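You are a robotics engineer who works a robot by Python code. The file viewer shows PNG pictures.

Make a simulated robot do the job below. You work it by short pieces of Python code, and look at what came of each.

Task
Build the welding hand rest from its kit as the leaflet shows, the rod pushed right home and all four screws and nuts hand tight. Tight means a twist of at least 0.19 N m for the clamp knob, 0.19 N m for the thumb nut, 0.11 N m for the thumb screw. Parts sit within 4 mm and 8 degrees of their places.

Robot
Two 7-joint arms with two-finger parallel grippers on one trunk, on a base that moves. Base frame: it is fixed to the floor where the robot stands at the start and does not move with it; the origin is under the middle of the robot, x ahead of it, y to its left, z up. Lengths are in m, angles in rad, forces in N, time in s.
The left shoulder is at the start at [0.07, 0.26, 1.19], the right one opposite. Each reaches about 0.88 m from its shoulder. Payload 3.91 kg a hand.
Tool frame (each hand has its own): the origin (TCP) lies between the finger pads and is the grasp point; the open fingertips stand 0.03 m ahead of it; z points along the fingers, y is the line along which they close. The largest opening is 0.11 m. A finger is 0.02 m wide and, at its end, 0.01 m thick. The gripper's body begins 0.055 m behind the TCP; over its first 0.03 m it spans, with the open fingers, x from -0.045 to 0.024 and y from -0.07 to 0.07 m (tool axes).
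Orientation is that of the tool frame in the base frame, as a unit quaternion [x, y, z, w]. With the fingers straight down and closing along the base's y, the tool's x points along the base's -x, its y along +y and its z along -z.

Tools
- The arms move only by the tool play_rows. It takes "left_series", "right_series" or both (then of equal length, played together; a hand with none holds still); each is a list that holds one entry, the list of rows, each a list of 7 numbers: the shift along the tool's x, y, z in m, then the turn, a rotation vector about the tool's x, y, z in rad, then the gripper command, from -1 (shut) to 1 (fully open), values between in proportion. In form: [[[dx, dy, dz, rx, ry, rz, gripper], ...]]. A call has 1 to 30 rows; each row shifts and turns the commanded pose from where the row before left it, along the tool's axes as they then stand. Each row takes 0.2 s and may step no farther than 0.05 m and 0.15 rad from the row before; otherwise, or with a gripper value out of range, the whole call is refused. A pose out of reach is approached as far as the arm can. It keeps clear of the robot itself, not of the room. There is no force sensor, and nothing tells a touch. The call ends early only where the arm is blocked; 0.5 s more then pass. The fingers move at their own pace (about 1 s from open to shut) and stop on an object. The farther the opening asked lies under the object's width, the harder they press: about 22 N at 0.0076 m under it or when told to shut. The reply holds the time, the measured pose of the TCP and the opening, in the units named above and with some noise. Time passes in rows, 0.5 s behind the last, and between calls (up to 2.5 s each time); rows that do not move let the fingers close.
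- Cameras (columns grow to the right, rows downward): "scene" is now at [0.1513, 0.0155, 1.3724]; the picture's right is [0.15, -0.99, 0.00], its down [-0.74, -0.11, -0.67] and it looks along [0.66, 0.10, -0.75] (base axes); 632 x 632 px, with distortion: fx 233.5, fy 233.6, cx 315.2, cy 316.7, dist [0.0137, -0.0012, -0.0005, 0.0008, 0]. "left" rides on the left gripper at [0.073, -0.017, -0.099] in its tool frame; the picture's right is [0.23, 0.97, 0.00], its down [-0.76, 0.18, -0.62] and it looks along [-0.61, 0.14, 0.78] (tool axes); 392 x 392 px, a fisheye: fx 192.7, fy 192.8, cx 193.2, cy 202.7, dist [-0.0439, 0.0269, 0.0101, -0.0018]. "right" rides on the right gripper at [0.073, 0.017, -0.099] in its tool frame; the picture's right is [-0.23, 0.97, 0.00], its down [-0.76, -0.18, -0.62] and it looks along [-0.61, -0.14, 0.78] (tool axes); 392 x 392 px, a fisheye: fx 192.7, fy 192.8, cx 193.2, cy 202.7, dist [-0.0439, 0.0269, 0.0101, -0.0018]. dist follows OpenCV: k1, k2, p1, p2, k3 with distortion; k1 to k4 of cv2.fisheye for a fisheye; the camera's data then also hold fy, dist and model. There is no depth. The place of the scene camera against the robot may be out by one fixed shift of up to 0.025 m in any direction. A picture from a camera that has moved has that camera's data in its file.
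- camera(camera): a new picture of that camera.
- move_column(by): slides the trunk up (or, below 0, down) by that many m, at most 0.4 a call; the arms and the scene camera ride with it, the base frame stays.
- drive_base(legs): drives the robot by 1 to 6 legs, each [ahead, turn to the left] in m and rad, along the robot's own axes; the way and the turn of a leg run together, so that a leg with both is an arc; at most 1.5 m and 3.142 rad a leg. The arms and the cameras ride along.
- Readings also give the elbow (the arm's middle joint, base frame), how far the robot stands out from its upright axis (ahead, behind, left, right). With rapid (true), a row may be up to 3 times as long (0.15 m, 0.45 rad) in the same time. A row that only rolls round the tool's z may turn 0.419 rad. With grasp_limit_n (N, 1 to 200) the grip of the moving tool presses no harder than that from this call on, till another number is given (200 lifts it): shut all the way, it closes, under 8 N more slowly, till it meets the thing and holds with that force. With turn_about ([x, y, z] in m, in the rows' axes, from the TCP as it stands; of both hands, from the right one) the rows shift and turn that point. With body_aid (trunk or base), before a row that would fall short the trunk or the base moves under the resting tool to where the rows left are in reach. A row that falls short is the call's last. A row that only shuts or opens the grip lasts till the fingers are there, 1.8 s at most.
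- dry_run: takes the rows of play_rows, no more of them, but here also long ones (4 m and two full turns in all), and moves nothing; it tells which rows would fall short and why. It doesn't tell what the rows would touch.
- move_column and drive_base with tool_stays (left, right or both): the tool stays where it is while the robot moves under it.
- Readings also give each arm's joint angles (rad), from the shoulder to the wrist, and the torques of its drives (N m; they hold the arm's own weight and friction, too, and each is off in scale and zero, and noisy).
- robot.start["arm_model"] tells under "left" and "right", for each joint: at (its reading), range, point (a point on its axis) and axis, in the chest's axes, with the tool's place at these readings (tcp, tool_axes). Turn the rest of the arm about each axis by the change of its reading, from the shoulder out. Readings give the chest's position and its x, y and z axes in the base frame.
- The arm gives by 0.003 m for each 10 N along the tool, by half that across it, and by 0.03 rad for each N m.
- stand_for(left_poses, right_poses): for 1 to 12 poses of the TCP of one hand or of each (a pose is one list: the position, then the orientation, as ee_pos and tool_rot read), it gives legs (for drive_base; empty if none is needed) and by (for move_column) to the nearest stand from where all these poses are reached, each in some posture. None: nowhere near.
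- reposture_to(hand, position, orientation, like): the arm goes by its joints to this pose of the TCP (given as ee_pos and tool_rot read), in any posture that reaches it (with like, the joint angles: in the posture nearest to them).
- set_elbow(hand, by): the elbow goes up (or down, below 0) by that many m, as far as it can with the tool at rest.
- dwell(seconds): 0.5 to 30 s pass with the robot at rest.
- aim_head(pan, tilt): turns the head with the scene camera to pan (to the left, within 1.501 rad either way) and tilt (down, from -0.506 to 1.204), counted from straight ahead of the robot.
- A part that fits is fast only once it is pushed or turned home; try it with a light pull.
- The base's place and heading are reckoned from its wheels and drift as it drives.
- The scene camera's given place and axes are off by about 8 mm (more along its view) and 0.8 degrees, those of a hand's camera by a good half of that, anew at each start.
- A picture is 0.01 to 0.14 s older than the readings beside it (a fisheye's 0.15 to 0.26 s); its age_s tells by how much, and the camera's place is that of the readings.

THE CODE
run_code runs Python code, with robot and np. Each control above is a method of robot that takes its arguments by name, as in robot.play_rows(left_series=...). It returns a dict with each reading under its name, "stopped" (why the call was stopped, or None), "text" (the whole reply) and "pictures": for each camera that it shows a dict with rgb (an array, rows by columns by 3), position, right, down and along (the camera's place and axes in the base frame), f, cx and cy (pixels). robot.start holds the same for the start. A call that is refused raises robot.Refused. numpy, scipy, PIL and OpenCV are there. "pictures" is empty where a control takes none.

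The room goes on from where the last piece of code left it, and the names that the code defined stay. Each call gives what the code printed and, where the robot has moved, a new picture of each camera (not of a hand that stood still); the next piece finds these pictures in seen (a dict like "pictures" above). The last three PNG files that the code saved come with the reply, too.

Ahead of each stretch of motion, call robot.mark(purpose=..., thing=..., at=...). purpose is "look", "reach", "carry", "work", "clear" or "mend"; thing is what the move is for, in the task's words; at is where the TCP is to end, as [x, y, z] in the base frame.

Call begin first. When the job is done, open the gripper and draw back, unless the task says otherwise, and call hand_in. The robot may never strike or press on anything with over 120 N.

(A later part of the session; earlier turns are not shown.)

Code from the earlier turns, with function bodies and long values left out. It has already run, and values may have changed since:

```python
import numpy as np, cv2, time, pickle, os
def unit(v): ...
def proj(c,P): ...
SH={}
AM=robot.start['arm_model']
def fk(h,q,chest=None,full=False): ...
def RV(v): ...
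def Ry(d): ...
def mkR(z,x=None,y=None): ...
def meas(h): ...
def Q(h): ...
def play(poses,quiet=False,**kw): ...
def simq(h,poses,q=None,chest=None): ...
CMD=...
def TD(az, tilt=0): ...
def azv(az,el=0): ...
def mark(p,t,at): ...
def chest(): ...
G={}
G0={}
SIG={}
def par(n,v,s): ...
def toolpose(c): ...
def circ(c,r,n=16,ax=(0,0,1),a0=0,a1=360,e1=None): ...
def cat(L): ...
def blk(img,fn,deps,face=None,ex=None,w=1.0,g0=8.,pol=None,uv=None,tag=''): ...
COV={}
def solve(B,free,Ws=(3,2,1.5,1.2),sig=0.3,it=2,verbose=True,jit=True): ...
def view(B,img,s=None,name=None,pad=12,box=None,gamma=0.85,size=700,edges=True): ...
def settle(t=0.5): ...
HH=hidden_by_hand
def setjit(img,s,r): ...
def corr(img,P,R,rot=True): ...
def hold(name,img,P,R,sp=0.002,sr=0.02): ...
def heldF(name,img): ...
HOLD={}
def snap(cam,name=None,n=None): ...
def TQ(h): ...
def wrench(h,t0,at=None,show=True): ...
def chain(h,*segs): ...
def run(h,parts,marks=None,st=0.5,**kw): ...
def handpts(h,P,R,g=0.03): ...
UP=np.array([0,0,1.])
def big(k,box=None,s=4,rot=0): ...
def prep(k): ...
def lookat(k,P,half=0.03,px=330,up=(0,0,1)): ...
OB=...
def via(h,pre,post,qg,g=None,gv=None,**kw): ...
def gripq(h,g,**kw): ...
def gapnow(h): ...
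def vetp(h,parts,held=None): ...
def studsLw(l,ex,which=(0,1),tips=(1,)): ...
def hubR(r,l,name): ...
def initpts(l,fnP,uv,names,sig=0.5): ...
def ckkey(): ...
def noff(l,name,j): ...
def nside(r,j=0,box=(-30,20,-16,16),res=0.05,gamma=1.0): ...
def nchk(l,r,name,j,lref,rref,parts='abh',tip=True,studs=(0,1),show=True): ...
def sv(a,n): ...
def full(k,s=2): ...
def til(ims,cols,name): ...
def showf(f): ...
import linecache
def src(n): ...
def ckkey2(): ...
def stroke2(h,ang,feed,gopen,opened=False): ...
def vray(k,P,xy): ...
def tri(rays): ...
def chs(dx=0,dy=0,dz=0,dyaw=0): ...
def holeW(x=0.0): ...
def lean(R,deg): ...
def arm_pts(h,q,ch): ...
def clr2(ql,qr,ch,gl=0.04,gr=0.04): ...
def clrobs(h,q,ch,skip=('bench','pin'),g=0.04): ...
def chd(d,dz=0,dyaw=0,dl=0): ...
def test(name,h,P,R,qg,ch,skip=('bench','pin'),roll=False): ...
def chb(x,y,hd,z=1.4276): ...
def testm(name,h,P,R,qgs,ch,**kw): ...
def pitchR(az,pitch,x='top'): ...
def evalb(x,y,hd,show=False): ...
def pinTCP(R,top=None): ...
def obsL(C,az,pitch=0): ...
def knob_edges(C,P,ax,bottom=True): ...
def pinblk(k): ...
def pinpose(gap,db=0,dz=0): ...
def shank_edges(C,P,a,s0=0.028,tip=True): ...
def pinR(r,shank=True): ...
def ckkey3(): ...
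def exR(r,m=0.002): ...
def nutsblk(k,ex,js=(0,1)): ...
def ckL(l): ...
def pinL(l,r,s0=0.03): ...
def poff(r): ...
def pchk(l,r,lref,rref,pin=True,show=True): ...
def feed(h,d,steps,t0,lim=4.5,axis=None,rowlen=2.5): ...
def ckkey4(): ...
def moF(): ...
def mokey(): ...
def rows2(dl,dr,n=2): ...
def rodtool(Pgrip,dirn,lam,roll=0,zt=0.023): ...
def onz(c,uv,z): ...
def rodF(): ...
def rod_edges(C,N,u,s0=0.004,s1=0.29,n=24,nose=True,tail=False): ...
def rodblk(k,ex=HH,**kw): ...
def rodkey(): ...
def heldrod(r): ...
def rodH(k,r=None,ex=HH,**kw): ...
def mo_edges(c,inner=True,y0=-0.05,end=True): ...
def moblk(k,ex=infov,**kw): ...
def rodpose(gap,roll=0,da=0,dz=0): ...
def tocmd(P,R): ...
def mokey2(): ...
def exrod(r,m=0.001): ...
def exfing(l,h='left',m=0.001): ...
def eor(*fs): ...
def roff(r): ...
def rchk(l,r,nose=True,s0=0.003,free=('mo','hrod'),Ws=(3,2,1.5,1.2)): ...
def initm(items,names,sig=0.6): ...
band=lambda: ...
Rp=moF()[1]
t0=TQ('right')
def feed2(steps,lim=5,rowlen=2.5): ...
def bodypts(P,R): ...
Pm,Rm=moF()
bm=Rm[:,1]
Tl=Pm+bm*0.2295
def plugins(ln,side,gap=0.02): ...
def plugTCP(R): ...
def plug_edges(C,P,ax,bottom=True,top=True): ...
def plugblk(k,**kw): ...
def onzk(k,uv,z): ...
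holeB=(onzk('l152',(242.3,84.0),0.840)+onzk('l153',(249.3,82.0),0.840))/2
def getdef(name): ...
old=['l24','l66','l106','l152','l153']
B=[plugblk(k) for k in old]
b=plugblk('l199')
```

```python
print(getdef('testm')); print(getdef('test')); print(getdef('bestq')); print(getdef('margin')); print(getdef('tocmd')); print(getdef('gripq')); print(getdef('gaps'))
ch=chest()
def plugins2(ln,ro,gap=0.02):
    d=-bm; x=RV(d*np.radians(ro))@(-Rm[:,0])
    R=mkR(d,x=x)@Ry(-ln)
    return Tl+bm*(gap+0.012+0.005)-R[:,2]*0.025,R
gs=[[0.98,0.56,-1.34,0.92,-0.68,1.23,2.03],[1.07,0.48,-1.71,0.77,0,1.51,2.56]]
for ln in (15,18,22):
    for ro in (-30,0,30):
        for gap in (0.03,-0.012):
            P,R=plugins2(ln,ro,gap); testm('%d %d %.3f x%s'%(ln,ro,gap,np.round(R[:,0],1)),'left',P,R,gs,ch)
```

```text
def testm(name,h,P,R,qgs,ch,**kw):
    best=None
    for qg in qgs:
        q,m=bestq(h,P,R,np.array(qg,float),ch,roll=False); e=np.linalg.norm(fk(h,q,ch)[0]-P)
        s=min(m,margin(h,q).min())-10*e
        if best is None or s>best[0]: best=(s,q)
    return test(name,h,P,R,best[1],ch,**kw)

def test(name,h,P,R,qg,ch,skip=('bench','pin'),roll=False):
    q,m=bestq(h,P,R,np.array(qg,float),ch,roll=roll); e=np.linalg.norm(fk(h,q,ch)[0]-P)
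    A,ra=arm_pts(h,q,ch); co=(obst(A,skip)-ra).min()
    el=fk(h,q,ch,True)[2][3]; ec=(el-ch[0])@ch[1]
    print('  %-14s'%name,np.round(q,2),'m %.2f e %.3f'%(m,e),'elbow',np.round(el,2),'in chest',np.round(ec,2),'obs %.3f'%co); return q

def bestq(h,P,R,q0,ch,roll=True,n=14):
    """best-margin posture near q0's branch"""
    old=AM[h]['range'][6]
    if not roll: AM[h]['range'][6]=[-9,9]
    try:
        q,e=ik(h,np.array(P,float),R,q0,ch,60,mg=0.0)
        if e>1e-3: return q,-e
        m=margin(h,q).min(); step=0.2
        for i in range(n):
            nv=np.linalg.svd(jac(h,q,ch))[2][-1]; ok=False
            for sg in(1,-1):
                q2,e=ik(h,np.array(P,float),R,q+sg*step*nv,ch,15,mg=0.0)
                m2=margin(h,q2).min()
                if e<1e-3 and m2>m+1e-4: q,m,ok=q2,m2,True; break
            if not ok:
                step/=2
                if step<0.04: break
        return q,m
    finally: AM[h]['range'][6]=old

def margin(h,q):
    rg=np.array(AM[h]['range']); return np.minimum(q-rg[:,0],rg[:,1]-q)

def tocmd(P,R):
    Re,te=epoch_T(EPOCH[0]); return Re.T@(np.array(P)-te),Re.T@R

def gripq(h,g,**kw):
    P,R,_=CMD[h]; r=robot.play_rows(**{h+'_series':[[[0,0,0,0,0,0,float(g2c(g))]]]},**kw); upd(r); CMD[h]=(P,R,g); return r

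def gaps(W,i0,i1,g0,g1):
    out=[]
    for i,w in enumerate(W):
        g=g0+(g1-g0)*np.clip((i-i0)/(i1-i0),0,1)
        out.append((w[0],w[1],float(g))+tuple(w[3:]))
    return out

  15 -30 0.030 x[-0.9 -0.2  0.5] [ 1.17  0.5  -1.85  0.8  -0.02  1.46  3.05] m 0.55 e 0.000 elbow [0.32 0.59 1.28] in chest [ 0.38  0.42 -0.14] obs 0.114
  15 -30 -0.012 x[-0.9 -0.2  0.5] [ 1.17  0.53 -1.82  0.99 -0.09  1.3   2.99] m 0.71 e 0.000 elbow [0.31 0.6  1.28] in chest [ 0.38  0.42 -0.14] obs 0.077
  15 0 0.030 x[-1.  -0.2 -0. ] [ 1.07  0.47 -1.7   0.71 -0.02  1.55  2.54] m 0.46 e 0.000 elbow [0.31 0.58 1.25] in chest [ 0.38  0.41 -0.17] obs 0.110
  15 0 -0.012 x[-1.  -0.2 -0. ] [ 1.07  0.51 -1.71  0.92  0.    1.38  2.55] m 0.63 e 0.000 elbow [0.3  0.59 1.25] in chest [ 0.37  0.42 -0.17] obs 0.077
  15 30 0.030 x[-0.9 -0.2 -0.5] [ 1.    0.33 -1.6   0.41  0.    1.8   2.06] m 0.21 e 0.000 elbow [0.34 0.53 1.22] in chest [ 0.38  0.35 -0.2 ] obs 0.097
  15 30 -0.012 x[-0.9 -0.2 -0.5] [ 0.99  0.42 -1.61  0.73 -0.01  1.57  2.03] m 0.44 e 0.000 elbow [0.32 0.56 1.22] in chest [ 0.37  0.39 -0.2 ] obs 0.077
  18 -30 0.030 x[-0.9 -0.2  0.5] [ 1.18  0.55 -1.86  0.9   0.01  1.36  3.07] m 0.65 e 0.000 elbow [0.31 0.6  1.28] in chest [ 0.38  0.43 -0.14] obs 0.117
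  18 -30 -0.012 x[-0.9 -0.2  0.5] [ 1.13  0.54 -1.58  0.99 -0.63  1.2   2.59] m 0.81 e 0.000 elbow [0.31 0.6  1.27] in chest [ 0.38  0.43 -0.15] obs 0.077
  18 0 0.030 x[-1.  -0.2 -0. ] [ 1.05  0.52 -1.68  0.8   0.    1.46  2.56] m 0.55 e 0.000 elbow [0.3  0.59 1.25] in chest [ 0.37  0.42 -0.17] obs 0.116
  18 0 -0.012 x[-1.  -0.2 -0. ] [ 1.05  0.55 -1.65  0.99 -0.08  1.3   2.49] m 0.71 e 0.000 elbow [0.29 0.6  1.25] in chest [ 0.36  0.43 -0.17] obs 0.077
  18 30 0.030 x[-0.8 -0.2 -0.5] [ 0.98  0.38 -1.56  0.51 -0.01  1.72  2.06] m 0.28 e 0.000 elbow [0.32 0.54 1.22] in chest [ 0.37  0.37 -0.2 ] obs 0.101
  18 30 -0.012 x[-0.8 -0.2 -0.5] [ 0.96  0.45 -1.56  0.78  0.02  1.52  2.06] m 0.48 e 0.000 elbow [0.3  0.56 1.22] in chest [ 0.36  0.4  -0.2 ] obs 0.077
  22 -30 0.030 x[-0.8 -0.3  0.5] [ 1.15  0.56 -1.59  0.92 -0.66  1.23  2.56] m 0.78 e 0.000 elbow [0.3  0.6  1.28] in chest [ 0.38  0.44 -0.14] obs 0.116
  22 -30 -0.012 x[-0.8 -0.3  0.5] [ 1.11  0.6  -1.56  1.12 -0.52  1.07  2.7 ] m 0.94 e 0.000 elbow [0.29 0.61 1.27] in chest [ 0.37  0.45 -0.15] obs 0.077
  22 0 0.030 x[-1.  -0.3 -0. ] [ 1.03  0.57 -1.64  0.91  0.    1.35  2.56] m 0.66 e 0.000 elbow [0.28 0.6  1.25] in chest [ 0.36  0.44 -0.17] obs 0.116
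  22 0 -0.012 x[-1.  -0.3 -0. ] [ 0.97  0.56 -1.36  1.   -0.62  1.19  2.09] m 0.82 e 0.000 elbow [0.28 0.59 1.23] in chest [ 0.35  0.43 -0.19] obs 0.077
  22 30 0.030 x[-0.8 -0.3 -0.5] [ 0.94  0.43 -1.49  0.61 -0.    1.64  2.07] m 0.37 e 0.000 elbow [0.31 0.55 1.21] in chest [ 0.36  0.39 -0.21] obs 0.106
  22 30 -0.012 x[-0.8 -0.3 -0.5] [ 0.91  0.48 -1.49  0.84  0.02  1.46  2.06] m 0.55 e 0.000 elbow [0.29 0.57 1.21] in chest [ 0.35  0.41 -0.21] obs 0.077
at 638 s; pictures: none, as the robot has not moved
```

```python
Rk=lean(TD(150),-16)
def plugTCP(R,zc=0.8415):
    Pc=np.r_[G['plug'][:2],0.846]; P=Pc-0.003*R[:,0]-0.0274*R[:,2]
    low=(P+0.03*R[:,2]+0.010*R[:,0])[2]; return P-R[:,2]*(zc-low)/0.961
Pk=plugTCP(Rk); print(Pk)
Pc,Rc=corr('l199',Pk+UP*0.003,Rk)
parts=chain('left',([(Pc,Rc,0.028)],dict(v=0.012,w=0.05)))
if vetp('left',parts):
    run('left',parts,{0:('reach','end plug',Pc)})
    snap('left','l200'); setjit('l200',0.003,0.003); G['j_l200']=G['j_l199'].copy(); G0['j_l200']=G['j_l199'].copy(); SIG['j_l200'][2]=0.0012
    b=plugblk('l200'); b['ex']=lambda uv,P,c: exfing('l200')(uv,P,c)
    solve([b],[],Ws=(3,2,1.5,1.2,1.0)); print(np.round(G['j_l200']*1000,2))
    Pt,Rt=toolpose(SH['l200']); print(Pt,'want',Pk, 'plug in tool',np.round(Rt.T@(np.r_[G['plug'][:2],0.846]-Pt)*1000,1))
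    til([view([b],'l200',size=700,pad=30)],1,'a.png')
```

```text
[0.3818 0.1824 0.8731]
4 rows dry ok | end [ 0.65  0.24 -1.57  1.85 -1.18 -1.06  1.9 ] min margin 0.29 clr [ 0.01 -0.   -0.01 -0.01]
left P [0.3808 0.1829 0.8779] err mm [-0.6 -0.3  0.3] (read [-0.  -1.4 -0.5] ) rot err deg [ 0.02  0.03 -0.16] gap 0.0282 
   q [ 0.66  0.24 -1.58  1.85 -1.18 -1.06  1.92] tq [13.97 -0.76  7.51  6.34  0.29  0.   -0.01]
  l200 plug 25/25 0.48
[ 2.15  3.98  1.3  -1.06 -2.11  0.08]
[0.3795 0.1837 0.8789] want [0.3818 0.1824 0.8731] plug in tool [ 2.   0.  33.6]
at 640 s; pictures: scene, left, a.png
```

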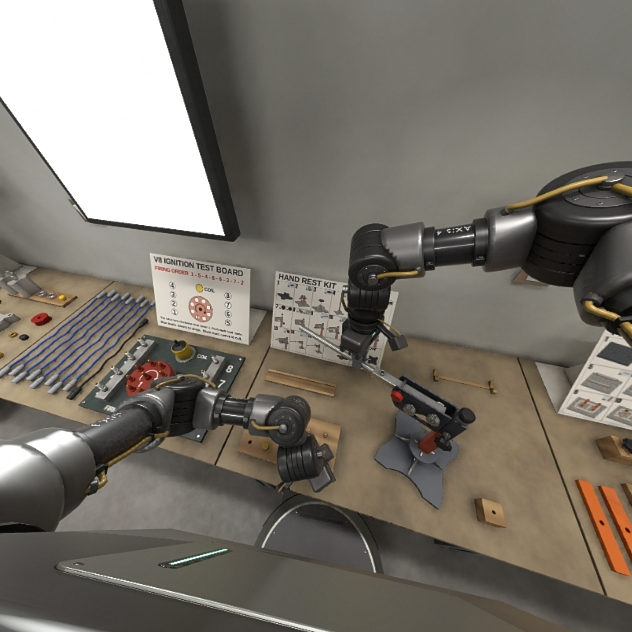

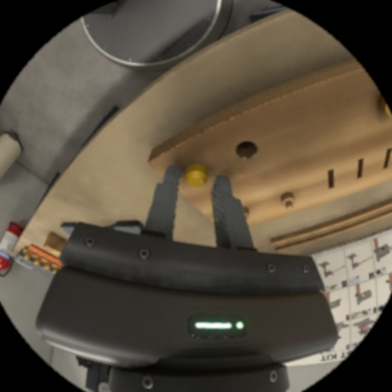

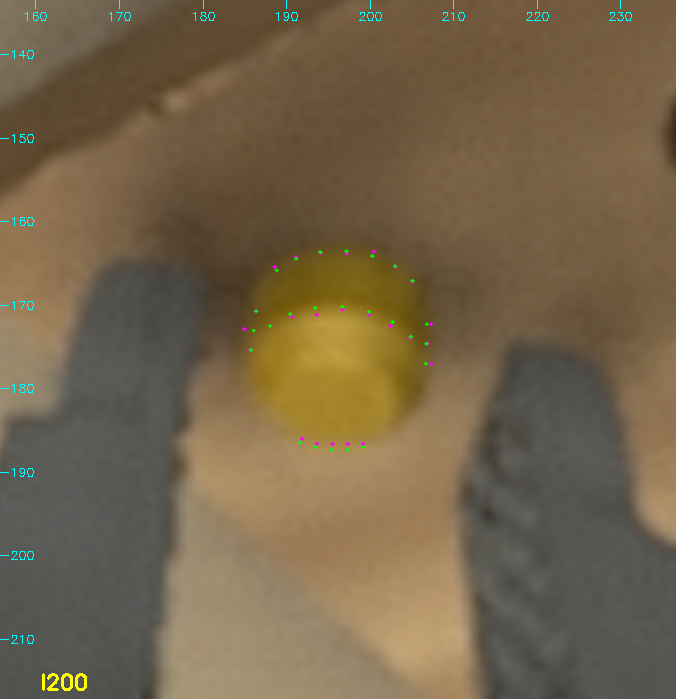

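```python
tl0=TQ('left'); Pm0=meas('left')[0] if isinstance(meas('left'),tuple) else meas('left')
print(Pm0)
P0,R0,g0_=CMD['left']
mark('reach','end plug',P0+np.array([0.0015,-0.0008,-0.0056]))
for d in ((1.0,-0.5,-2.5),(1.5,-0.8,-4.3),(1.5,-0.8,-5.6)):
    play({'left':[(P0+np.array(d)*1e-3,R0,0.025)]},quiet=True)
    w=wrench('left',tl0); Pn=meas('left')[0]; print(np.round((Pn-Pm0)*1000,1))
    if w[2]<-4.5 or (Pn-Pm0)[2]<-0.0052: break
```

```text
[0.3814 0.1818 0.8771]
   push N [-0.3 -0.   1.4] Nm [ 0.01 -0.01 -0.02] dtq [ 0.48 -0.41  0.02  0.4   0.02  0.02 -0.02]
[ 0.4  0.1 -3.7]
   push N [ 0.3 -0.9 -1.2] Nm [ 0.02 -0.03 -0.01] dtq [-0.42 -0.41 -0.32  0.    0.09  0.04 -0.02]
[ 1.4 -0.4 -2.3]
   push N [ 0.6 -0.8 -0.7] Nm [ 0.02 -0.04 -0.04] dtq [-0.17 -0.04 -0.21  0.14  0.11 -0.01 -0.05]
[ 1.3 -0.9 -5.4]
at 641 s; pictures: scene, left
```

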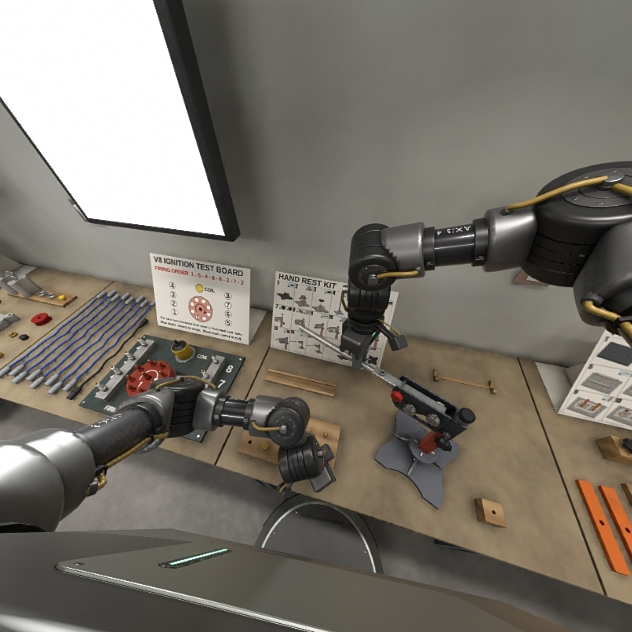

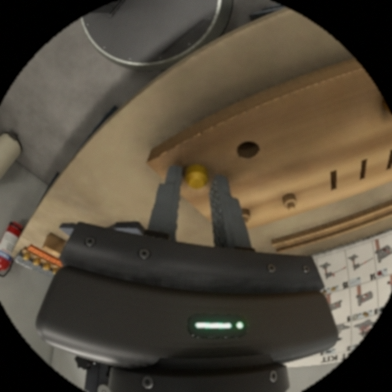

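```python
snap('left','l201'); setjit('l201',0.003,0.003); G['j_l201']=G['j_l200'].copy(); G0['j_l201']=G['j_l200'].copy(); SIG['j_l201'][2]=0.0012
par('holeB',np.r_[holeB,0.0088],np.array([0.002,0.002,0.0003,0.002]))
def holeblk(k): return blk(k,lambda c:circ(G['holeB'][:3],G['holeB'][3],16,UP,0,337,np.array([1.,0,0])),['holeB'],ex=HH,tag='hole',g0=5.)
Bs=[]
for k in ('l199','l200','l201'):
    b=plugblk(k); b['ex']=exfing(k); Bs+=[b,holeblk(k)]
Bo=[plugblk(k) for k in ('l106','l152','l153')]+[holeblk(k) for k in ('l106','l152','l153')]
solve(Bs+Bo,['holeB','plS'],Ws=(3,2,1.5,1.2,1.0),verbose=2)
for k in ('l199','l200','l201'):
    Pt,Rt=toolpose(SH[k]); print(k,np.round(G['j_'+k]*1000,2),Pt,'plug in tool',np.round(Rt.T@(np.r_[G['plug'][:2],0.846]-Pt)*1000,1),'low',(Pt+0.03*Rt[:,2]+0.01*Rt[:,0])[2])
til([view(Bs,'l201',size=900,pad=20)],1,'a.png')
```

```text
holeB      [372.91 222.77 840.08   7.79] +- [0.11 0.2  0.23 0.05]
plS        [ 8.72 11.61  7.01  3.38] +- [0.06 0.25 0.19 0.24]
  l199 plug 25/25 0.29 | hole 16/16 0.31
  l200 plug 25/25 0.36 | hole 15/16 0.39
  l201 plug 16/25 0.46 | hole 15/16 0.44
  l106 plug 25/25 0.17 | hole 0/16 0.00
  l152 plug 25/25 0.38 | hole 16/16 0.33
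  l153 plug 25/25 0.34 | hole 16/16 0.18
l199 [ 4.33  3.26  1.49 -1.13 -1.74  0.34] [0.3811 0.1868 0.9007] plug in tool [13.9 -3.5 53.4] low 0.8691833762932837
l200 [ 3.46  3.41  0.61 -0.75 -1.86  0.03] [0.3808 0.1832 0.8782] plug in tool [ 3.1 -0.2 32.6] low 0.8465782589579984
l201 [ 5.04  3.58  0.23 -0.93 -1.86  0.1 ] [0.3829 0.1824 0.8721] plug in tool [ 3.6 -0.5 26.2] low 0.8405490561595255
at 641 s; pictures: a.png
```

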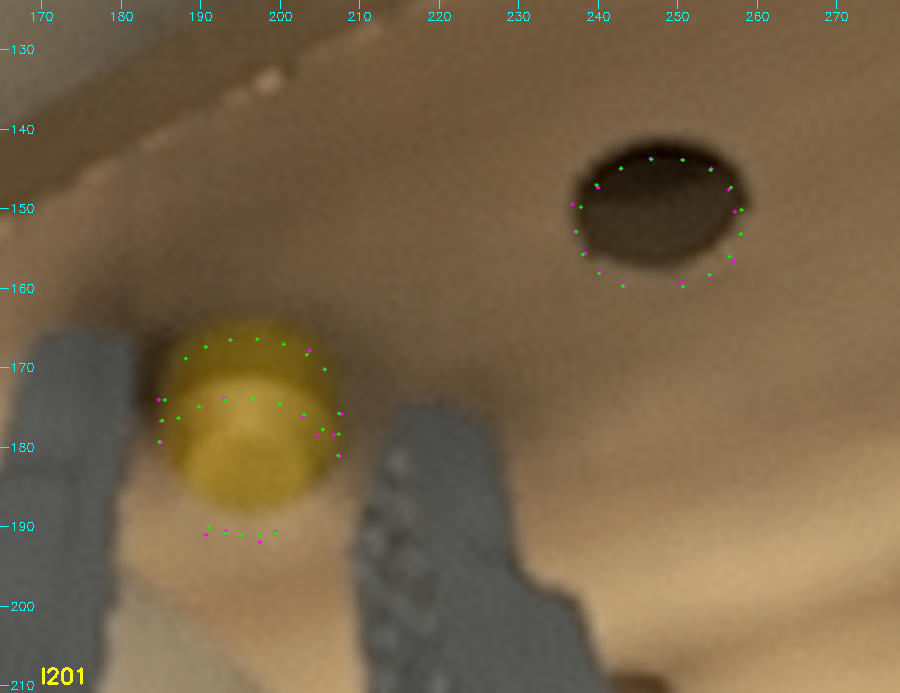

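```python
G['plS']=np.array([0.00855,0.01244,0.0064,0.0045])
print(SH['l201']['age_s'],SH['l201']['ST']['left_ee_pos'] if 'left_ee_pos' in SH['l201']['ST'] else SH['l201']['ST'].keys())
SIG['j_l201']=np.array([0.004,0.004,0.002,0.003,0.003,0.003])
initm([('l201',lambda:np.array([G['plug'],G['holeB'][:3]]),[(196,182),(247.6,149.2)])],['j_l201'])
solve(Bs[4:6],[],Ws=(1.5,1.2,1.0))
solve(Bs+Bo,['holeB','plS'],Ws=(1.2,1.0),verbose=2)
for k in ('l199','l200','l201'):
    Pt,Rt=toolpose(SH[k]); print(k,np.round(G['j_'+k]*1000,2),np.round(COV['j_'+k]*1000,1),Pt,'plug in tool',np.round(Rt.T@(np.r_[G['plug'][:2],0.846]-Pt)*1000,1),'low',(Pt+0.03*Rt[:,2]+0.01*Rt[:,0])[2])
til([view(Bs,'l200',size=700,pad=20),view(Bs,'l201',size=700,pad=20)],2,'a.png')
print(getdef('meas')); print(meas('left'),CMD['left'][0])
```

```text
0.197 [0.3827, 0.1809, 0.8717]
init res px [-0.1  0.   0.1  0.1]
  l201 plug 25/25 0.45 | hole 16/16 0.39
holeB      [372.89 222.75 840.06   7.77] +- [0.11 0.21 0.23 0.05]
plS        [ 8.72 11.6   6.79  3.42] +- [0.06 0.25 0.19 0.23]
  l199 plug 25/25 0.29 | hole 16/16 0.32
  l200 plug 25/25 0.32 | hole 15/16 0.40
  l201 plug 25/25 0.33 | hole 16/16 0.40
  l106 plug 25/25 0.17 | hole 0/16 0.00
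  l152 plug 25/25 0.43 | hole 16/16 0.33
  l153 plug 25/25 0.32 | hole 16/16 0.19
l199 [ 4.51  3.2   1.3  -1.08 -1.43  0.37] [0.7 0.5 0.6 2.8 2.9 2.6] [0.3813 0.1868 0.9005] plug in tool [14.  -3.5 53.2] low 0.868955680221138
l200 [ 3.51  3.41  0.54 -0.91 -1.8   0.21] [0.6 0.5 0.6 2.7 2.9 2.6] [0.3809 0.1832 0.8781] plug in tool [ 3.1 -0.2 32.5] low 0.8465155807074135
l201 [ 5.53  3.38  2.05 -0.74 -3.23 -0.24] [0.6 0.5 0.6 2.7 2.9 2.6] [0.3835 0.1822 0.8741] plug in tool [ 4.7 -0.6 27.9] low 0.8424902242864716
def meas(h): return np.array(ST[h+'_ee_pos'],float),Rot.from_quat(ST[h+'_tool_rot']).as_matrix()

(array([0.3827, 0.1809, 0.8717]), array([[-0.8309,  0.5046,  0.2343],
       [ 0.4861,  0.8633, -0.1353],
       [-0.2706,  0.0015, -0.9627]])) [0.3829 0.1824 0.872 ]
at 641 s; pictures: a.png
```

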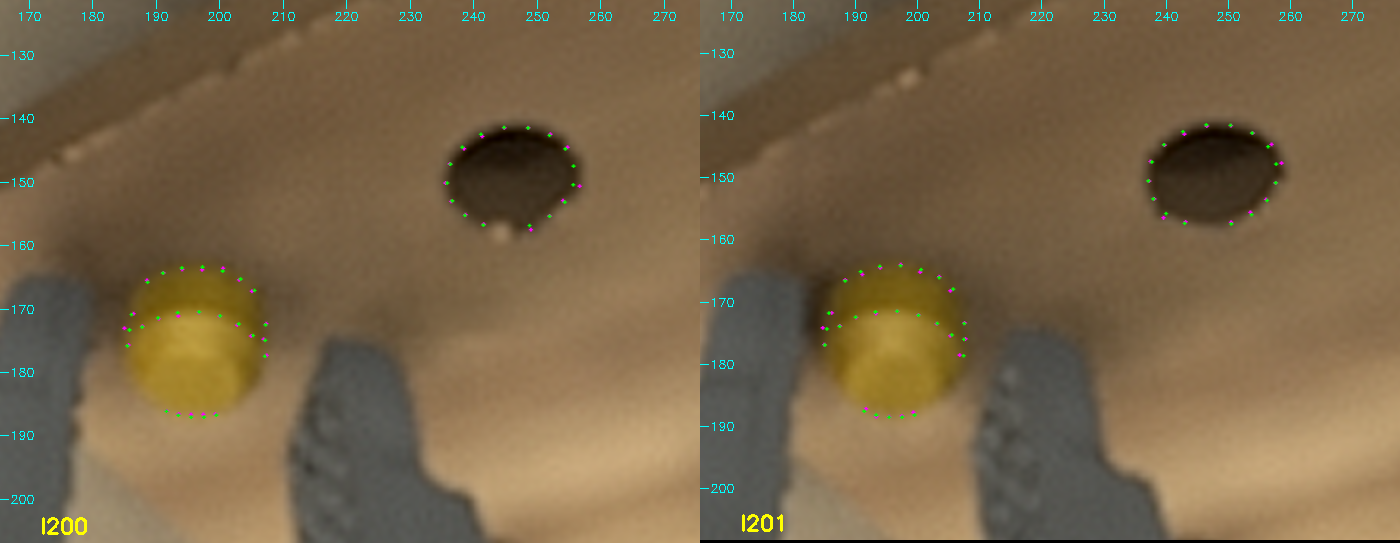

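```python
P0,R0,g0_=CMD['left']
P1=P0+np.array([0,0,-0.0012])+R0[:,0]*0.0005-R0[:,1]*0.0005
play({'left':[(P1,R0,0.022)]},quiet=True); w=wrench('left',tl0)
if w[2]>-4:
    gripq('left',0.0); settle(0.5) 
    print(gapnow('left') if callable(gapnow) else gapnow); w=wrench('left',tl0)
    snap('left','l202'); 
    til([big('l202',(160,130,270,210),8)],1,'a.png')
```

```text
push N [-0.7 -0.1 -3.9] Nm [ 0.02 -0.03  0.04] dtq [-1.11  0.26 -1.24 -0.83 -0.22  0.11  0.03]
[0.0165]
   push N [ 0.3 -2.1 -5.3] Nm [ 0.03 -0.04 -0.01] dtq [-1.46 -0.57 -1.15 -0.7   0.05  0.25 -0.02]
at 643 s; pictures: scene, left, a.png
```

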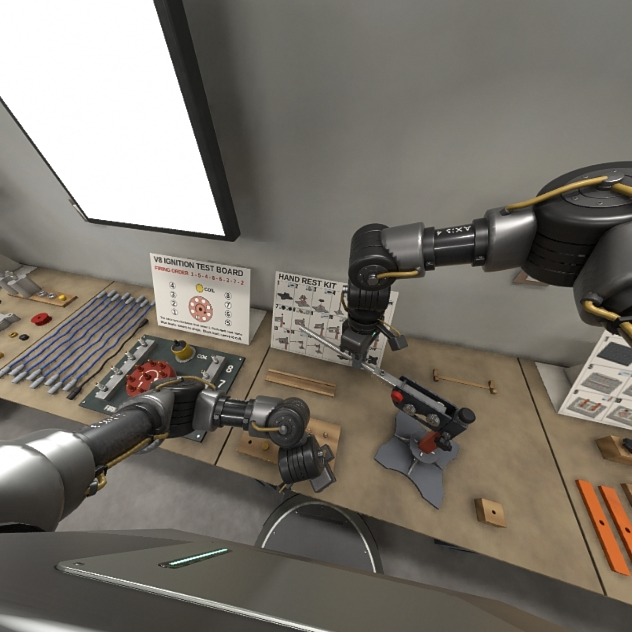

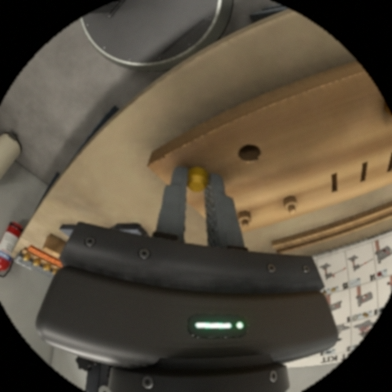

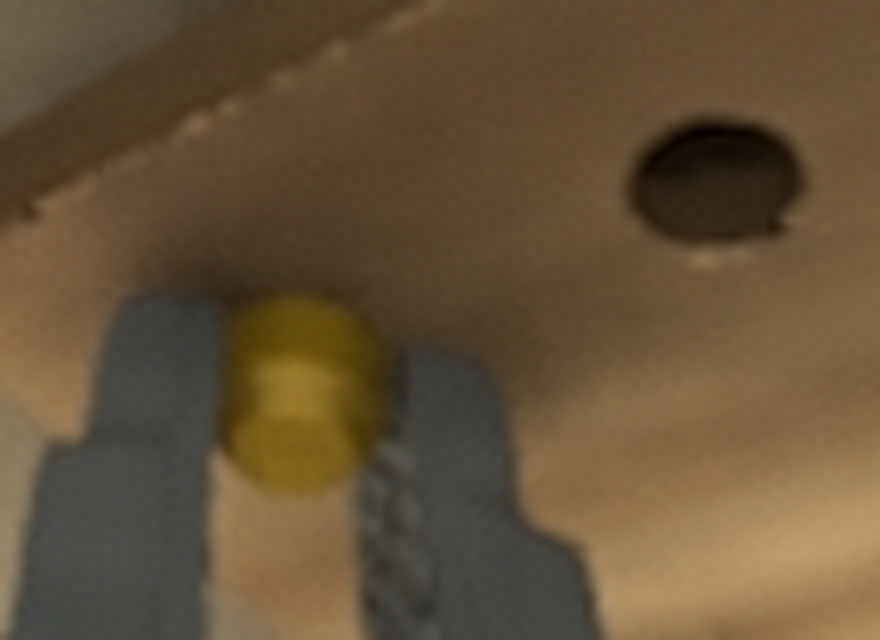

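```python
k='l202'; setjit(k,0.003,0.003); G['j_'+k]=G['j_l201'].copy(); G0['j_'+k]=G['j_l201'].copy(); SIG['j_'+k][2]=0.0015
b=plugblk(k); b['ex']=exfing(k,m=0.0003); Bk=[b,holeblk(k)]
initm([(k,lambda:np.array([G['holeB'][:3]]),[(249.6,152.6)])],['j_'+k])
solve(Bk,[],Ws=(1.5,1.2,1.0))
Pt,Rt=toolpose(SH[k]); print(k,np.round(G['j_'+k]*1000,2),Pt,'plug in tool',np.round(Rt.T@(np.r_[G['plug'][:2],0.846]-Pt)*1000,1),'low',(Pt+0.03*Rt[:,2]+0.01*Rt[:,0])[2])
hold('hplug',k,G['plug'],np.eye(3),sp=0.0007,sr=0.03)
im=view(Bk,k,size=700,pad=15)
P0,R0,g0_=CMD['left']
mark('carry','end plug',P0+UP*0.03)
ok=True
for dz in ((2,4),(7,10)):
    play({'left':[(P0+UP*d*1e-3,R0,0.0) for d in dz]},quiet=True); w=wrench('left',tl0)
    if w[2]>12: ok=False; break
if ok:
    play({'left':[(P0+UP*d*1e-3,R0,0.0) for d in (16,23,30)]},quiet=True); w=wrench('left',tl0); settle(0.5)
snap('left','l203'); print(gapnow('left'))
til([im,big('l203',(160,130,260,210),7)],2,'a.png')
```

```text
init res px [-0.  -0.1]
  l202 plug 19/25 0.33 | hole 16/16 0.41
l202 [ 4.52  2.95 -0.13 -2.15 -3.03  1.9 ] [0.3824 0.1815 0.8718] plug in tool [ 3.6  0.6 25.8] low 0.8401906785326811
   push N [-0.1  0.2  0.6] Nm [-0.01  0.04 -0.01] dtq [ 0.59 -0.57  0.29 -0.07 -0.03  0.03  0.  ]
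   push N [ 0.2 -0.3 -0.3] Nm [-0.01  0.05 -0.03] dtq [ 0.41 -0.65  0.23 -0.2   0.01  0.08 -0.02]
   push N [ 0.6  0.3 -1.2] Nm [-0.02  0.11  0.01] dtq [ 1.02 -0.62  0.43 -0.9  -0.07  0.05  0.03]
[0.0165]
at 646 s; pictures: scene, left, a.png
```

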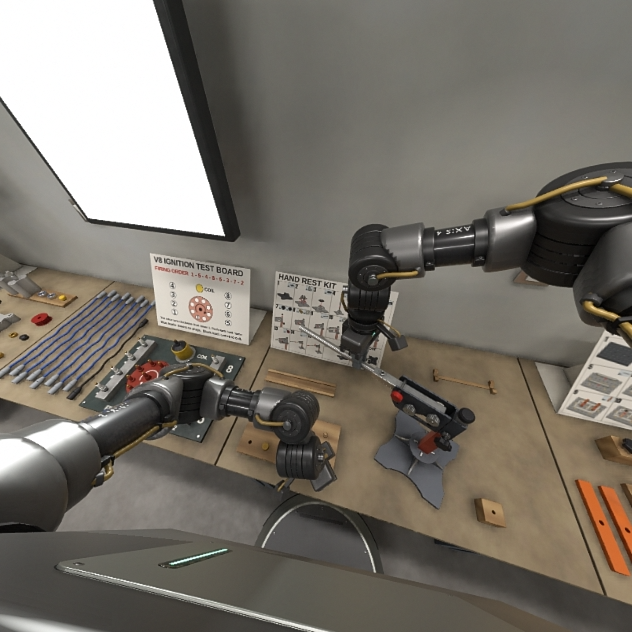

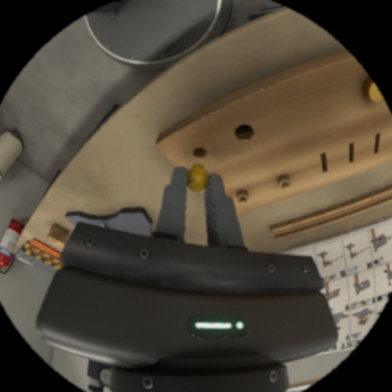

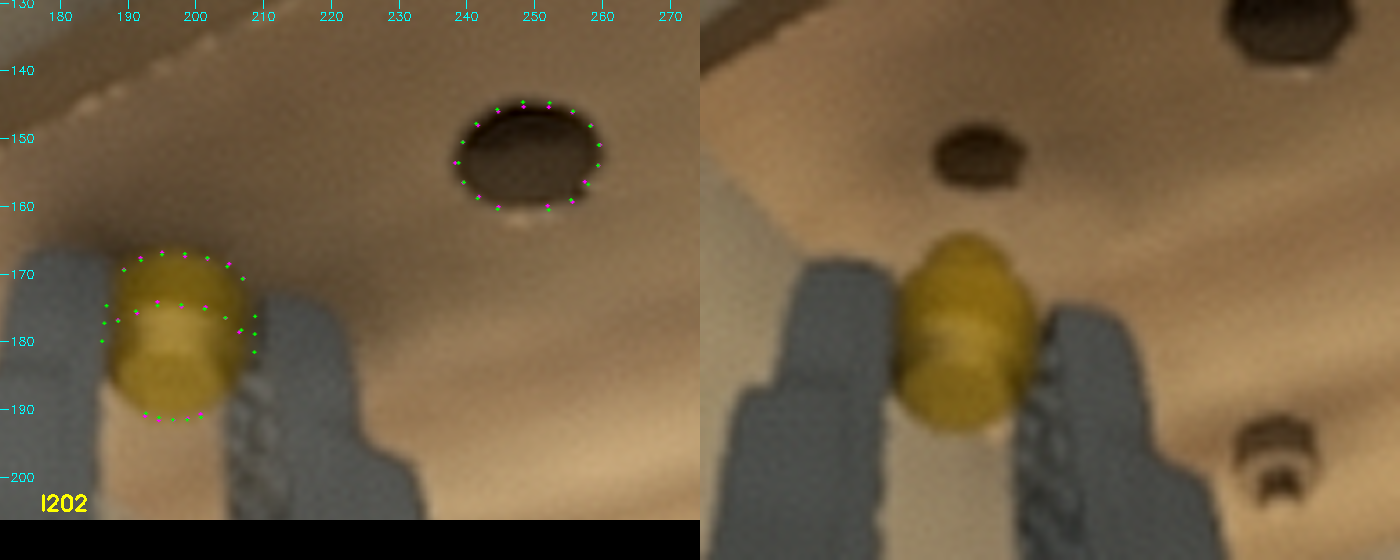

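```python
par('plT',np.array([0.0053,0.012]),np.array([0.001,0.003]))
def heldplug(l):
    P,R=heldF('hplug',l); return P,R[:,2]   # top of head, axis from stem to head
def plugH_edges(C,P,ax,stem=True):
    E=[plug_edges(C,P,ax)]; r,h,rt,hc=G['plS']; rs,Ls=G['plT']; d=C-P; e1=unit(d-ax*(d@ax))
    if stem: E.append(circ(P-ax*(h+Ls),rs,7,ax,-75,75,e1))
    return cat(E)
def plugH(k,l=None,**kw):
    l=l or k
    return blk(k,lambda c:plugH_edges(c['_C'],*heldplug(l),**kw),['hplug','plS','plT','j_'+l],ex=exfing(l,m=0.0003),tag='plugH',g0=4.0)
k='l203'; setjit(k,0.003,0.003); G['j_'+k]=G['j_l202'].copy(); G0['j_'+k]=G['j_l202'].copy()
b=plugH(k); b2=plugH('l202',stem=False)
solve([b,b2],['hplug','plT'],Ws=(2,1.5,1.2,1.0),jit=False)
par('holeP',np.r_[G['plug'][:2],0.840,0.006],np.array([0.001,0.001,0.0001,0.002]))
bh=blk(k,lambda c:circ(G['holeP'][:3],G['holeP'][3],12,UP,0,330,np.array([1.,0,0])),['holeP'],ex=HH,tag='holeP',g0=5.)
initm([(k,lambda:np.array([G['holeB'][:3],G['holeP'][:3]]),[(244.2,131.5),(199.8,152.4)])],['j_'+k])
solve([bh,holeblk(k)],['holeP'],Ws=(1.5,1.2,1.0))
til([view([b,bh],k,size=700,pad=8)],1,'a.png')
for n in ['moF','moblk','mokey','cylsil','circ','handpts','otherpts']: print(getdef(n))
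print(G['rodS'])
```

```text
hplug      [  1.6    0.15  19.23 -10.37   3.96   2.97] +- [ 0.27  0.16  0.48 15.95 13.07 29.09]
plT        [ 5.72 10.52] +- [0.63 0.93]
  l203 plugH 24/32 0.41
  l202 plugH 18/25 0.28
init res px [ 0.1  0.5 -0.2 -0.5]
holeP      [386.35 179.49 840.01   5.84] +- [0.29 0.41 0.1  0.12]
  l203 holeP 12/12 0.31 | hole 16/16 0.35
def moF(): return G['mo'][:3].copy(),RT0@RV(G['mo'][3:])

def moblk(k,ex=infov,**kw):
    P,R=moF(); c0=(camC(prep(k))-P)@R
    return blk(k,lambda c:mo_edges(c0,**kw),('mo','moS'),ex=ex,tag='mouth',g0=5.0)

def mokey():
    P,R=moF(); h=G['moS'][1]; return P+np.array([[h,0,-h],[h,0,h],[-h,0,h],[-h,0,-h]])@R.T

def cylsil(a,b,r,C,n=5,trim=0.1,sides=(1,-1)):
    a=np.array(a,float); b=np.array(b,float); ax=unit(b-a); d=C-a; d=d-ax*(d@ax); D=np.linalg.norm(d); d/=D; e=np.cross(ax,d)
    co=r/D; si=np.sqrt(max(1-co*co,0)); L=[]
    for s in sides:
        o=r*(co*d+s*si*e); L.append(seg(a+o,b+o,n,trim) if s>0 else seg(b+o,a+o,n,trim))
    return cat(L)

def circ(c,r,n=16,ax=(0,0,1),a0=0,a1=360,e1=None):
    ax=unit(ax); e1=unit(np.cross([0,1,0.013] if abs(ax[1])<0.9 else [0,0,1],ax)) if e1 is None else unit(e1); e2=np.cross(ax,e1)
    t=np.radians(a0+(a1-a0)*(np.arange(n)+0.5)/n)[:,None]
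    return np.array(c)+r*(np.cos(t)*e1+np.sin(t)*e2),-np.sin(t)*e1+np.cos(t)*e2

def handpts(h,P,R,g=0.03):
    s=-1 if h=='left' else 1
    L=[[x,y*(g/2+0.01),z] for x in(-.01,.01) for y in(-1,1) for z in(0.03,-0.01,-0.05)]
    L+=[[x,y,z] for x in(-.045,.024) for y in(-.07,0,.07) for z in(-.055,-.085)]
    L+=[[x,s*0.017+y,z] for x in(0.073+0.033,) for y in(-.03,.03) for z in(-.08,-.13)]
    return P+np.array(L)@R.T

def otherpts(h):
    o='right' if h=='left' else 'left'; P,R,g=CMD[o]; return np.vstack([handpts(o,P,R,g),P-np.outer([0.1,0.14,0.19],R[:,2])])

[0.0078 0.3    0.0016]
at 646 s; pictures: a.png
```

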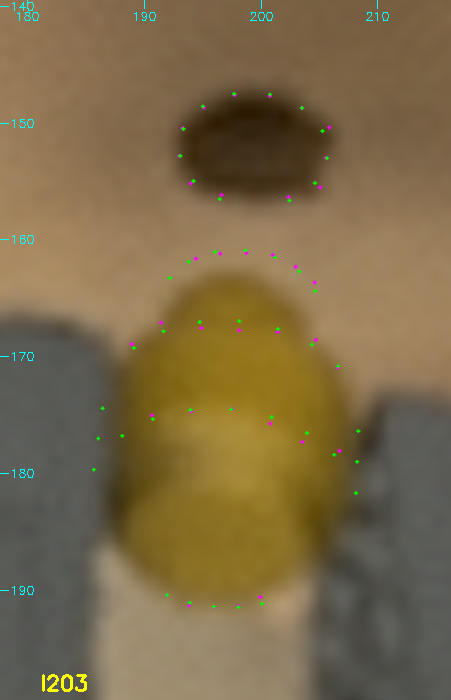

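```python
G['plT']=np.array([0.0046,0.009]); G0['plT']=G['plT'].copy()
b=plugH('l203'); solve([b,b2],['hplug','plT'],Ws=(1.2,1.0),jit=False)
im=view([b],'l203',size=600,pad=8)
# the rod's tail in the old pictures
Pm,Rm=moF(); bm=Rm[:,1]
def plugpose(T,d,gap,ro=10):
    """tool pose that puts the stem's tip gap behind T; d = direction of insertion"""
    x=G['hplug']; Rh=RV(x[3:])@HOLD['hplug']; ax=-Rh[:,2]  # stem direction in the tool
    tip=x[:3]+ax*(G['plS'][1]+G['plT'][1])
    Ft=mkR(ax,x=np.array([1.,0,0])); Fw=mkR(d,x=RV(d*np.radians(ro))@(-Rm[:,0])); R=Fw@Ft.T
    return T-d*gap-R@tip,R
Ph,Rh_=tocmd(*plugpose(Tl,-bm,0.02,ro=5))
ch=chest(); q=testm('hover','left',Ph,Rh_,gs,ch); print(Ph,Rh_[:,2],AM['left']['range'])
P0,R0,_=CMD['left']
held=np.array([[0.008,0,0.04]])
pre=[(P0+UP*0.03,R0,0.0,0.02)]
post=[(Ph+bm*0.025,Rh_,0.0,0.02),(Ph,Rh_,0.0)]
W=via('left',pre,post,q,g=0.017,gv=0.0,need=0.05,held=held,init=[(0.44,0.32,1.0),(0.55,0.45,1.06)])
parts=chain('left',(W,dict(v=0.04,w=0.14)))
vetp('left',parts,held)
til([im],1,'a.png')
```

```text
hplug      [ 1.64  0.04 19.22  6.2  -2.9  -1.78] +- [ 0.28  0.17  0.49 13.39 13.58 29.  ]
plT        [4.43 9.61] +- [0.34 0.57]
  l203 plugH 24/32 0.37
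  l202 plugH 17/25 0.36
  hover          [ 1.06  0.46 -1.68  0.73  0.    1.52  2.48] m 0.48 e 0.000 elbow [0.32 0.57 1.24] in chest [ 0.38  0.4  -0.18] obs 0.105
[0.6056 0.4417 1.0809] [ 0.168  -0.9852  0.0324] [[-1.15192, 2.96706], [-0.40143, 2.56563], [-2.56563, 2.56563], [0.03491, 2.51327], [-1.46608, 1.46608], [-2.00713, 2.00713], [-3.00197, 3.00197]]
   [ 0.88  0.14 -1.74  2.01 -1.43 -0.95  2.44] m 0.03 clr 0.030 [0.382 0.182 0.931] [ 0.23 -0.14 -0.96]
   [ 0.85  0.32 -1.48  2.09 -1.34 -0.77  2.3 ] m 0.12 clr 0.068 [0.407 0.207 0.969] [ 0.21 -0.29 -0.93]
   [ 0.85  0.5  -1.3   2.12 -1.23 -0.56  2.16] m 0.23 clr 0.078 [0.434 0.249 1.006] [ 0.22 -0.42 -0.88]
   [ 0.9   0.65 -1.27  2.04 -1.08 -0.26  2.05] m 0.38 clr 0.058 [0.453 0.295 1.026] [ 0.19 -0.55 -0.82]
   [ 1.01  0.76 -1.4   1.83 -0.89  0.12  1.97] m 0.58 clr 0.078 [0.477 0.348 1.032] [ 0.16 -0.69 -0.71]
   [ 1.11  0.8  -1.58  1.55 -0.67  0.54  1.96] m 0.80 clr 0.072 [0.515 0.411 1.039] [ 0.22 -0.81 -0.54]
   [ 1.15  0.74 -1.69  1.23 -0.44  0.93  2.06] m 0.88 clr 0.049 [0.561 0.462 1.056] [ 0.3  -0.89 -0.34]
   [ 1.12  0.6  -1.7   0.9  -0.22  1.3   2.25] m 0.71 clr 0.051 [0.598 0.478 1.075] [ 0.29 -0.95 -0.13]
   [ 1.06  0.41 -1.68  0.55 -0.    1.65  2.49] m 0.36 clr 0.039 [0.608 0.467 1.081] [ 0.17 -0.99  0.03]
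16 rows dry ok | end [ 1.14  0.31 -1.76  0.44 -0.79  1.71  1.75] min margin 0.03 clr [0.02 0.04 0.07 0.08 0.08 0.06 0.06 0.07 0.08 0.06 0.05 0.05 0.05 0.04 0.03 0.01]
at 646 s; pictures: scene, a.png
```

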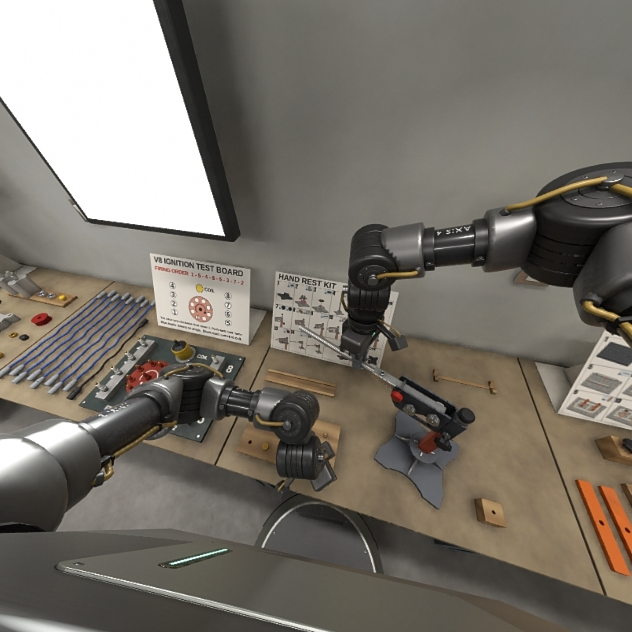

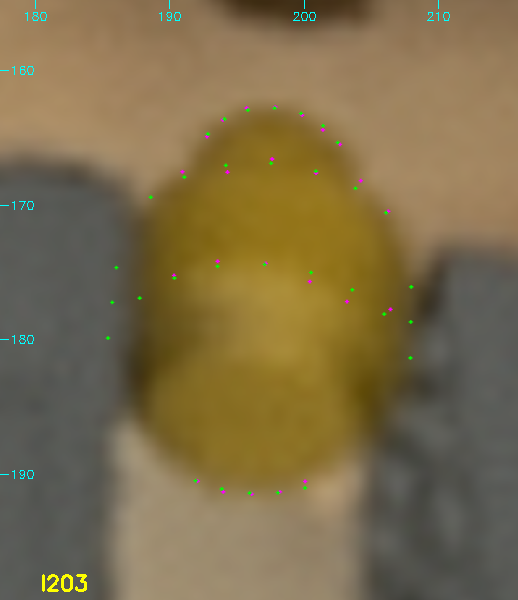

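```python
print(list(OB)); print(getdef('obst')); print(getdef('arm_pts')); print(Q('left'))
post=[(Ph+bm*0.015,Rh_,0.0,0.012),(Ph,Rh_,0.0)]
W=via('left',[],post,q,g=0.017,gv=0.0,need=0.05,held=held,init=[(0.44,0.29,1.0),(0.54,0.44,1.05)],da=unit([0.2,0.3,1]),mm=0.3)
parts=chain('left',(W,dict(v=0.04,w=0.14)))
vetp('left',parts,held)
pl=sum([list(p) for p in parts],[]); qs=simq('left',pl)
for n in OB:
    c=[]
    for x,p in zip(qs,pl):
        X=handpts('left',p[0],p[1],0.017); A,ra=arm_pts('left',x[:7],ch)
        c.append(min(OB[n](X).min(),(OB[n](A)-ra).min()))
    print('%-10s %.3f at row %d'%(n,min(c),np.argmin(c)))
print(np.round(qs[:,:7],2) if isinstance(qs,np.ndarray) else np.round(np.array(qs)[:,:7],2))
```

```text
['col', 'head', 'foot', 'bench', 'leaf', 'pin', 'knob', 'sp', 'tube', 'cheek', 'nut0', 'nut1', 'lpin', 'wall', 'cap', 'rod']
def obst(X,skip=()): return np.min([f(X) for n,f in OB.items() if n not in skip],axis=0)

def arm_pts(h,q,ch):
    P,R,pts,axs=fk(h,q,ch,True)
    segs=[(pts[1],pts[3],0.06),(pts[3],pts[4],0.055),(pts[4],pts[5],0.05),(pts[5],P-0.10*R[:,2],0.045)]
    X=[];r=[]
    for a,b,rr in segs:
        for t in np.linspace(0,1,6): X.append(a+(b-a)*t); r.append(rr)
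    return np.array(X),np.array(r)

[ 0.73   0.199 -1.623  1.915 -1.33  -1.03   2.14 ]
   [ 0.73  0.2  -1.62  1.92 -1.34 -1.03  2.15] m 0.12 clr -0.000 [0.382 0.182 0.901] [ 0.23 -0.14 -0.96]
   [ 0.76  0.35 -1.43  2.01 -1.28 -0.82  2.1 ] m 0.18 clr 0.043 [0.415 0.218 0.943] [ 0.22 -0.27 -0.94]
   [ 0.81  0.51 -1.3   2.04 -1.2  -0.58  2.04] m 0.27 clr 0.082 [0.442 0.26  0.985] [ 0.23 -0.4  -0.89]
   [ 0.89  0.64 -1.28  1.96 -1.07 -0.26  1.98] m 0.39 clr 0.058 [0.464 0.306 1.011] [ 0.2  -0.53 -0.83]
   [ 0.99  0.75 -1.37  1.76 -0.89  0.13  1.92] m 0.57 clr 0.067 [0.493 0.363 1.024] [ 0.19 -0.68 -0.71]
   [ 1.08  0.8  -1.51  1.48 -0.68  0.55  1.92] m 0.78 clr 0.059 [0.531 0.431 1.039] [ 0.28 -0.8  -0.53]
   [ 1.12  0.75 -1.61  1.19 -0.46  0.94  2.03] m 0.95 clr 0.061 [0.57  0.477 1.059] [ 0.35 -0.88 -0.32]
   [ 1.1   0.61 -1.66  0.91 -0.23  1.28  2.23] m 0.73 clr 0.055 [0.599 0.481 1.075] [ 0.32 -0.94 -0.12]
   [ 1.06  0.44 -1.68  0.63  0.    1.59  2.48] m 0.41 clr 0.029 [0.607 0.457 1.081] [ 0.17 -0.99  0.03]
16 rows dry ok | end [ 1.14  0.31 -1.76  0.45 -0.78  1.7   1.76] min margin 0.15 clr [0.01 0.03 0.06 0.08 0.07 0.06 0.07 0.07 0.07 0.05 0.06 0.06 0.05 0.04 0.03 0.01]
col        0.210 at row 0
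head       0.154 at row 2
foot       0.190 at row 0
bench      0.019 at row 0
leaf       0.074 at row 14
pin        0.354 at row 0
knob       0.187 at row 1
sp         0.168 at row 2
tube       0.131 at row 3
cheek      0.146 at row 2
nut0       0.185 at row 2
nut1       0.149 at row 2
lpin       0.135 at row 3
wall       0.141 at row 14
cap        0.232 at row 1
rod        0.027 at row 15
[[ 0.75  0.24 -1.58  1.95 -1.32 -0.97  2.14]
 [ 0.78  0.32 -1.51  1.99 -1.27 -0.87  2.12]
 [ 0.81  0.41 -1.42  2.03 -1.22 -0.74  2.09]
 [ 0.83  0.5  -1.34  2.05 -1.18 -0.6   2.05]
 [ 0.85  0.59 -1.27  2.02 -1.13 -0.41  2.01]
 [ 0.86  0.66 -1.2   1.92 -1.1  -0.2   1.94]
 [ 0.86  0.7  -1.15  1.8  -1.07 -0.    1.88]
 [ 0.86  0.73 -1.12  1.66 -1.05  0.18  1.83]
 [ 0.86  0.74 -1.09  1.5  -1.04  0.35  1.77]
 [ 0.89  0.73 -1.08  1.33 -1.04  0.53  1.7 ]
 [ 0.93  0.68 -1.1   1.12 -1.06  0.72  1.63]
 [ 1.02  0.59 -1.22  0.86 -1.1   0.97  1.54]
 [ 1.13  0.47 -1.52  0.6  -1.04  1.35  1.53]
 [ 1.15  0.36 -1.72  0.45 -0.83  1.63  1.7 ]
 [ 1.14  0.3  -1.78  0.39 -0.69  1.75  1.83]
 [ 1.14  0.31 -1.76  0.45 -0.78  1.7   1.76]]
at 646 s; pictures: scene
```

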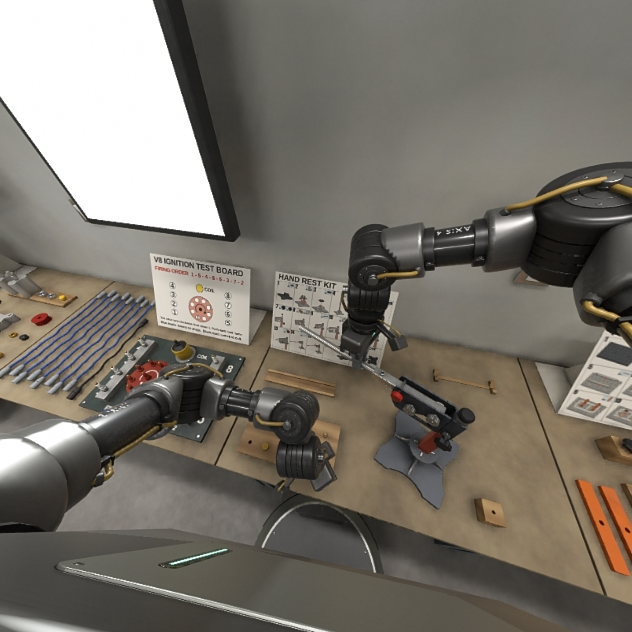

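```python
snap('scene','s203'); c=prep('s203'); nW=azv(17.25) if True else None
nW=np.array([np.cos(np.radians(17.25)),np.sin(np.radians(17.25)),0]); tW=np.cross(UP,nW)
def pr(n,P): print(n,np.round(P,3),'depth %.3f along %.3f'%(P@nW,P@tW))
for n,uv in (('V8 bl',(159,322)),('V8 br',(248,343)),('leaf bl',(271,347))): pr(n,onz(c,uv,0.82))
C=np.array(c['position'])
for n,uv,al in (('V8 tr',(251,267),onz(c,(248,343),0.82)@tW),('V8 tl',(151,253),onz(c,(159,322),0.82)@tW),('leaf tl',(275,271),onz(c,(271,347),0.82)@tW)):
    d=onz(c,uv,0.82)-C; t=(al-C@tW)/(d@tW); pr(n,C+d*t)
for x in qs[10:]:
    P,R,pts,axs=fk('left',x[:7],ch,True); pr('wrist',pts[4]); pr('    j6',pts[5])
```

```text
V8 bl [0.47  1.053 0.82 ] depth 0.761 along 0.867
V8 br [0.588 0.647 0.82 ] depth 0.753 along 0.444
leaf bl [0.621 0.556 0.82 ] depth 0.758 along 0.347
V8 tr [0.74  0.694 1.078] depth 0.912 along 0.444
V8 tl [0.608 1.096 1.072] depth 0.906 along 0.867
leaf tl [0.76  0.599 1.085] depth 0.903 along 0.347
wrist [0.469 0.663 1.191] depth 0.645 along 0.494
    j6 [0.497 0.635 1.124] depth 0.663 along 0.459
wrist [0.495 0.675 1.183] depth 0.673 along 0.498
    j6 [0.515 0.654 1.112] depth 0.686 along 0.472
wrist [0.526 0.664 1.174] depth 0.700 along 0.478
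    j6 [0.537 0.66  1.098] depth 0.709 along 0.471
wrist [0.543 0.643 1.159] depth 0.709 along 0.453
    j6 [0.56  0.654 1.084] depth 0.729 along 0.458
wrist [0.55  0.626 1.147] depth 0.711 along 0.435
    j6 [0.574 0.642 1.075] depth 0.739 along 0.443
wrist [0.554 0.618 1.149] depth 0.712 along 0.426
    j6 [0.574 0.629 1.075] depth 0.734 along 0.431
at 646 s; pictures: none, as the robot has not moved
```

```python
run('left',parts,{0:('carry','end plug',Ph)})
print('right',np.round(wrench('right',t0,show=False)[:3]@Rp,1), gapnow('left'))
snap('left','l204');snap('right','r204');snap('scene','s204')
til([big('l204',(140,100,260,220),7),big('s204',(250,280,370,400),7)],2,'a.png')
```

```text
left P [0.6069 0.4424 1.0819] err mm [1.3 0.7 0.9] (read [2.9 0.6 0.7] ) rot err deg [ 0.09 -0.07 -0.01] gap 0.0165 
   q [ 1.13  0.33 -1.73  0.47 -0.7   1.68  1.83] tq [28.22  2.53  6.44 -0.27  0.21  0.74  0.  ]
right [-0.9 -2.3 -0.3] [0.0165]
at 650 s; pictures: scene, left, a.png
```

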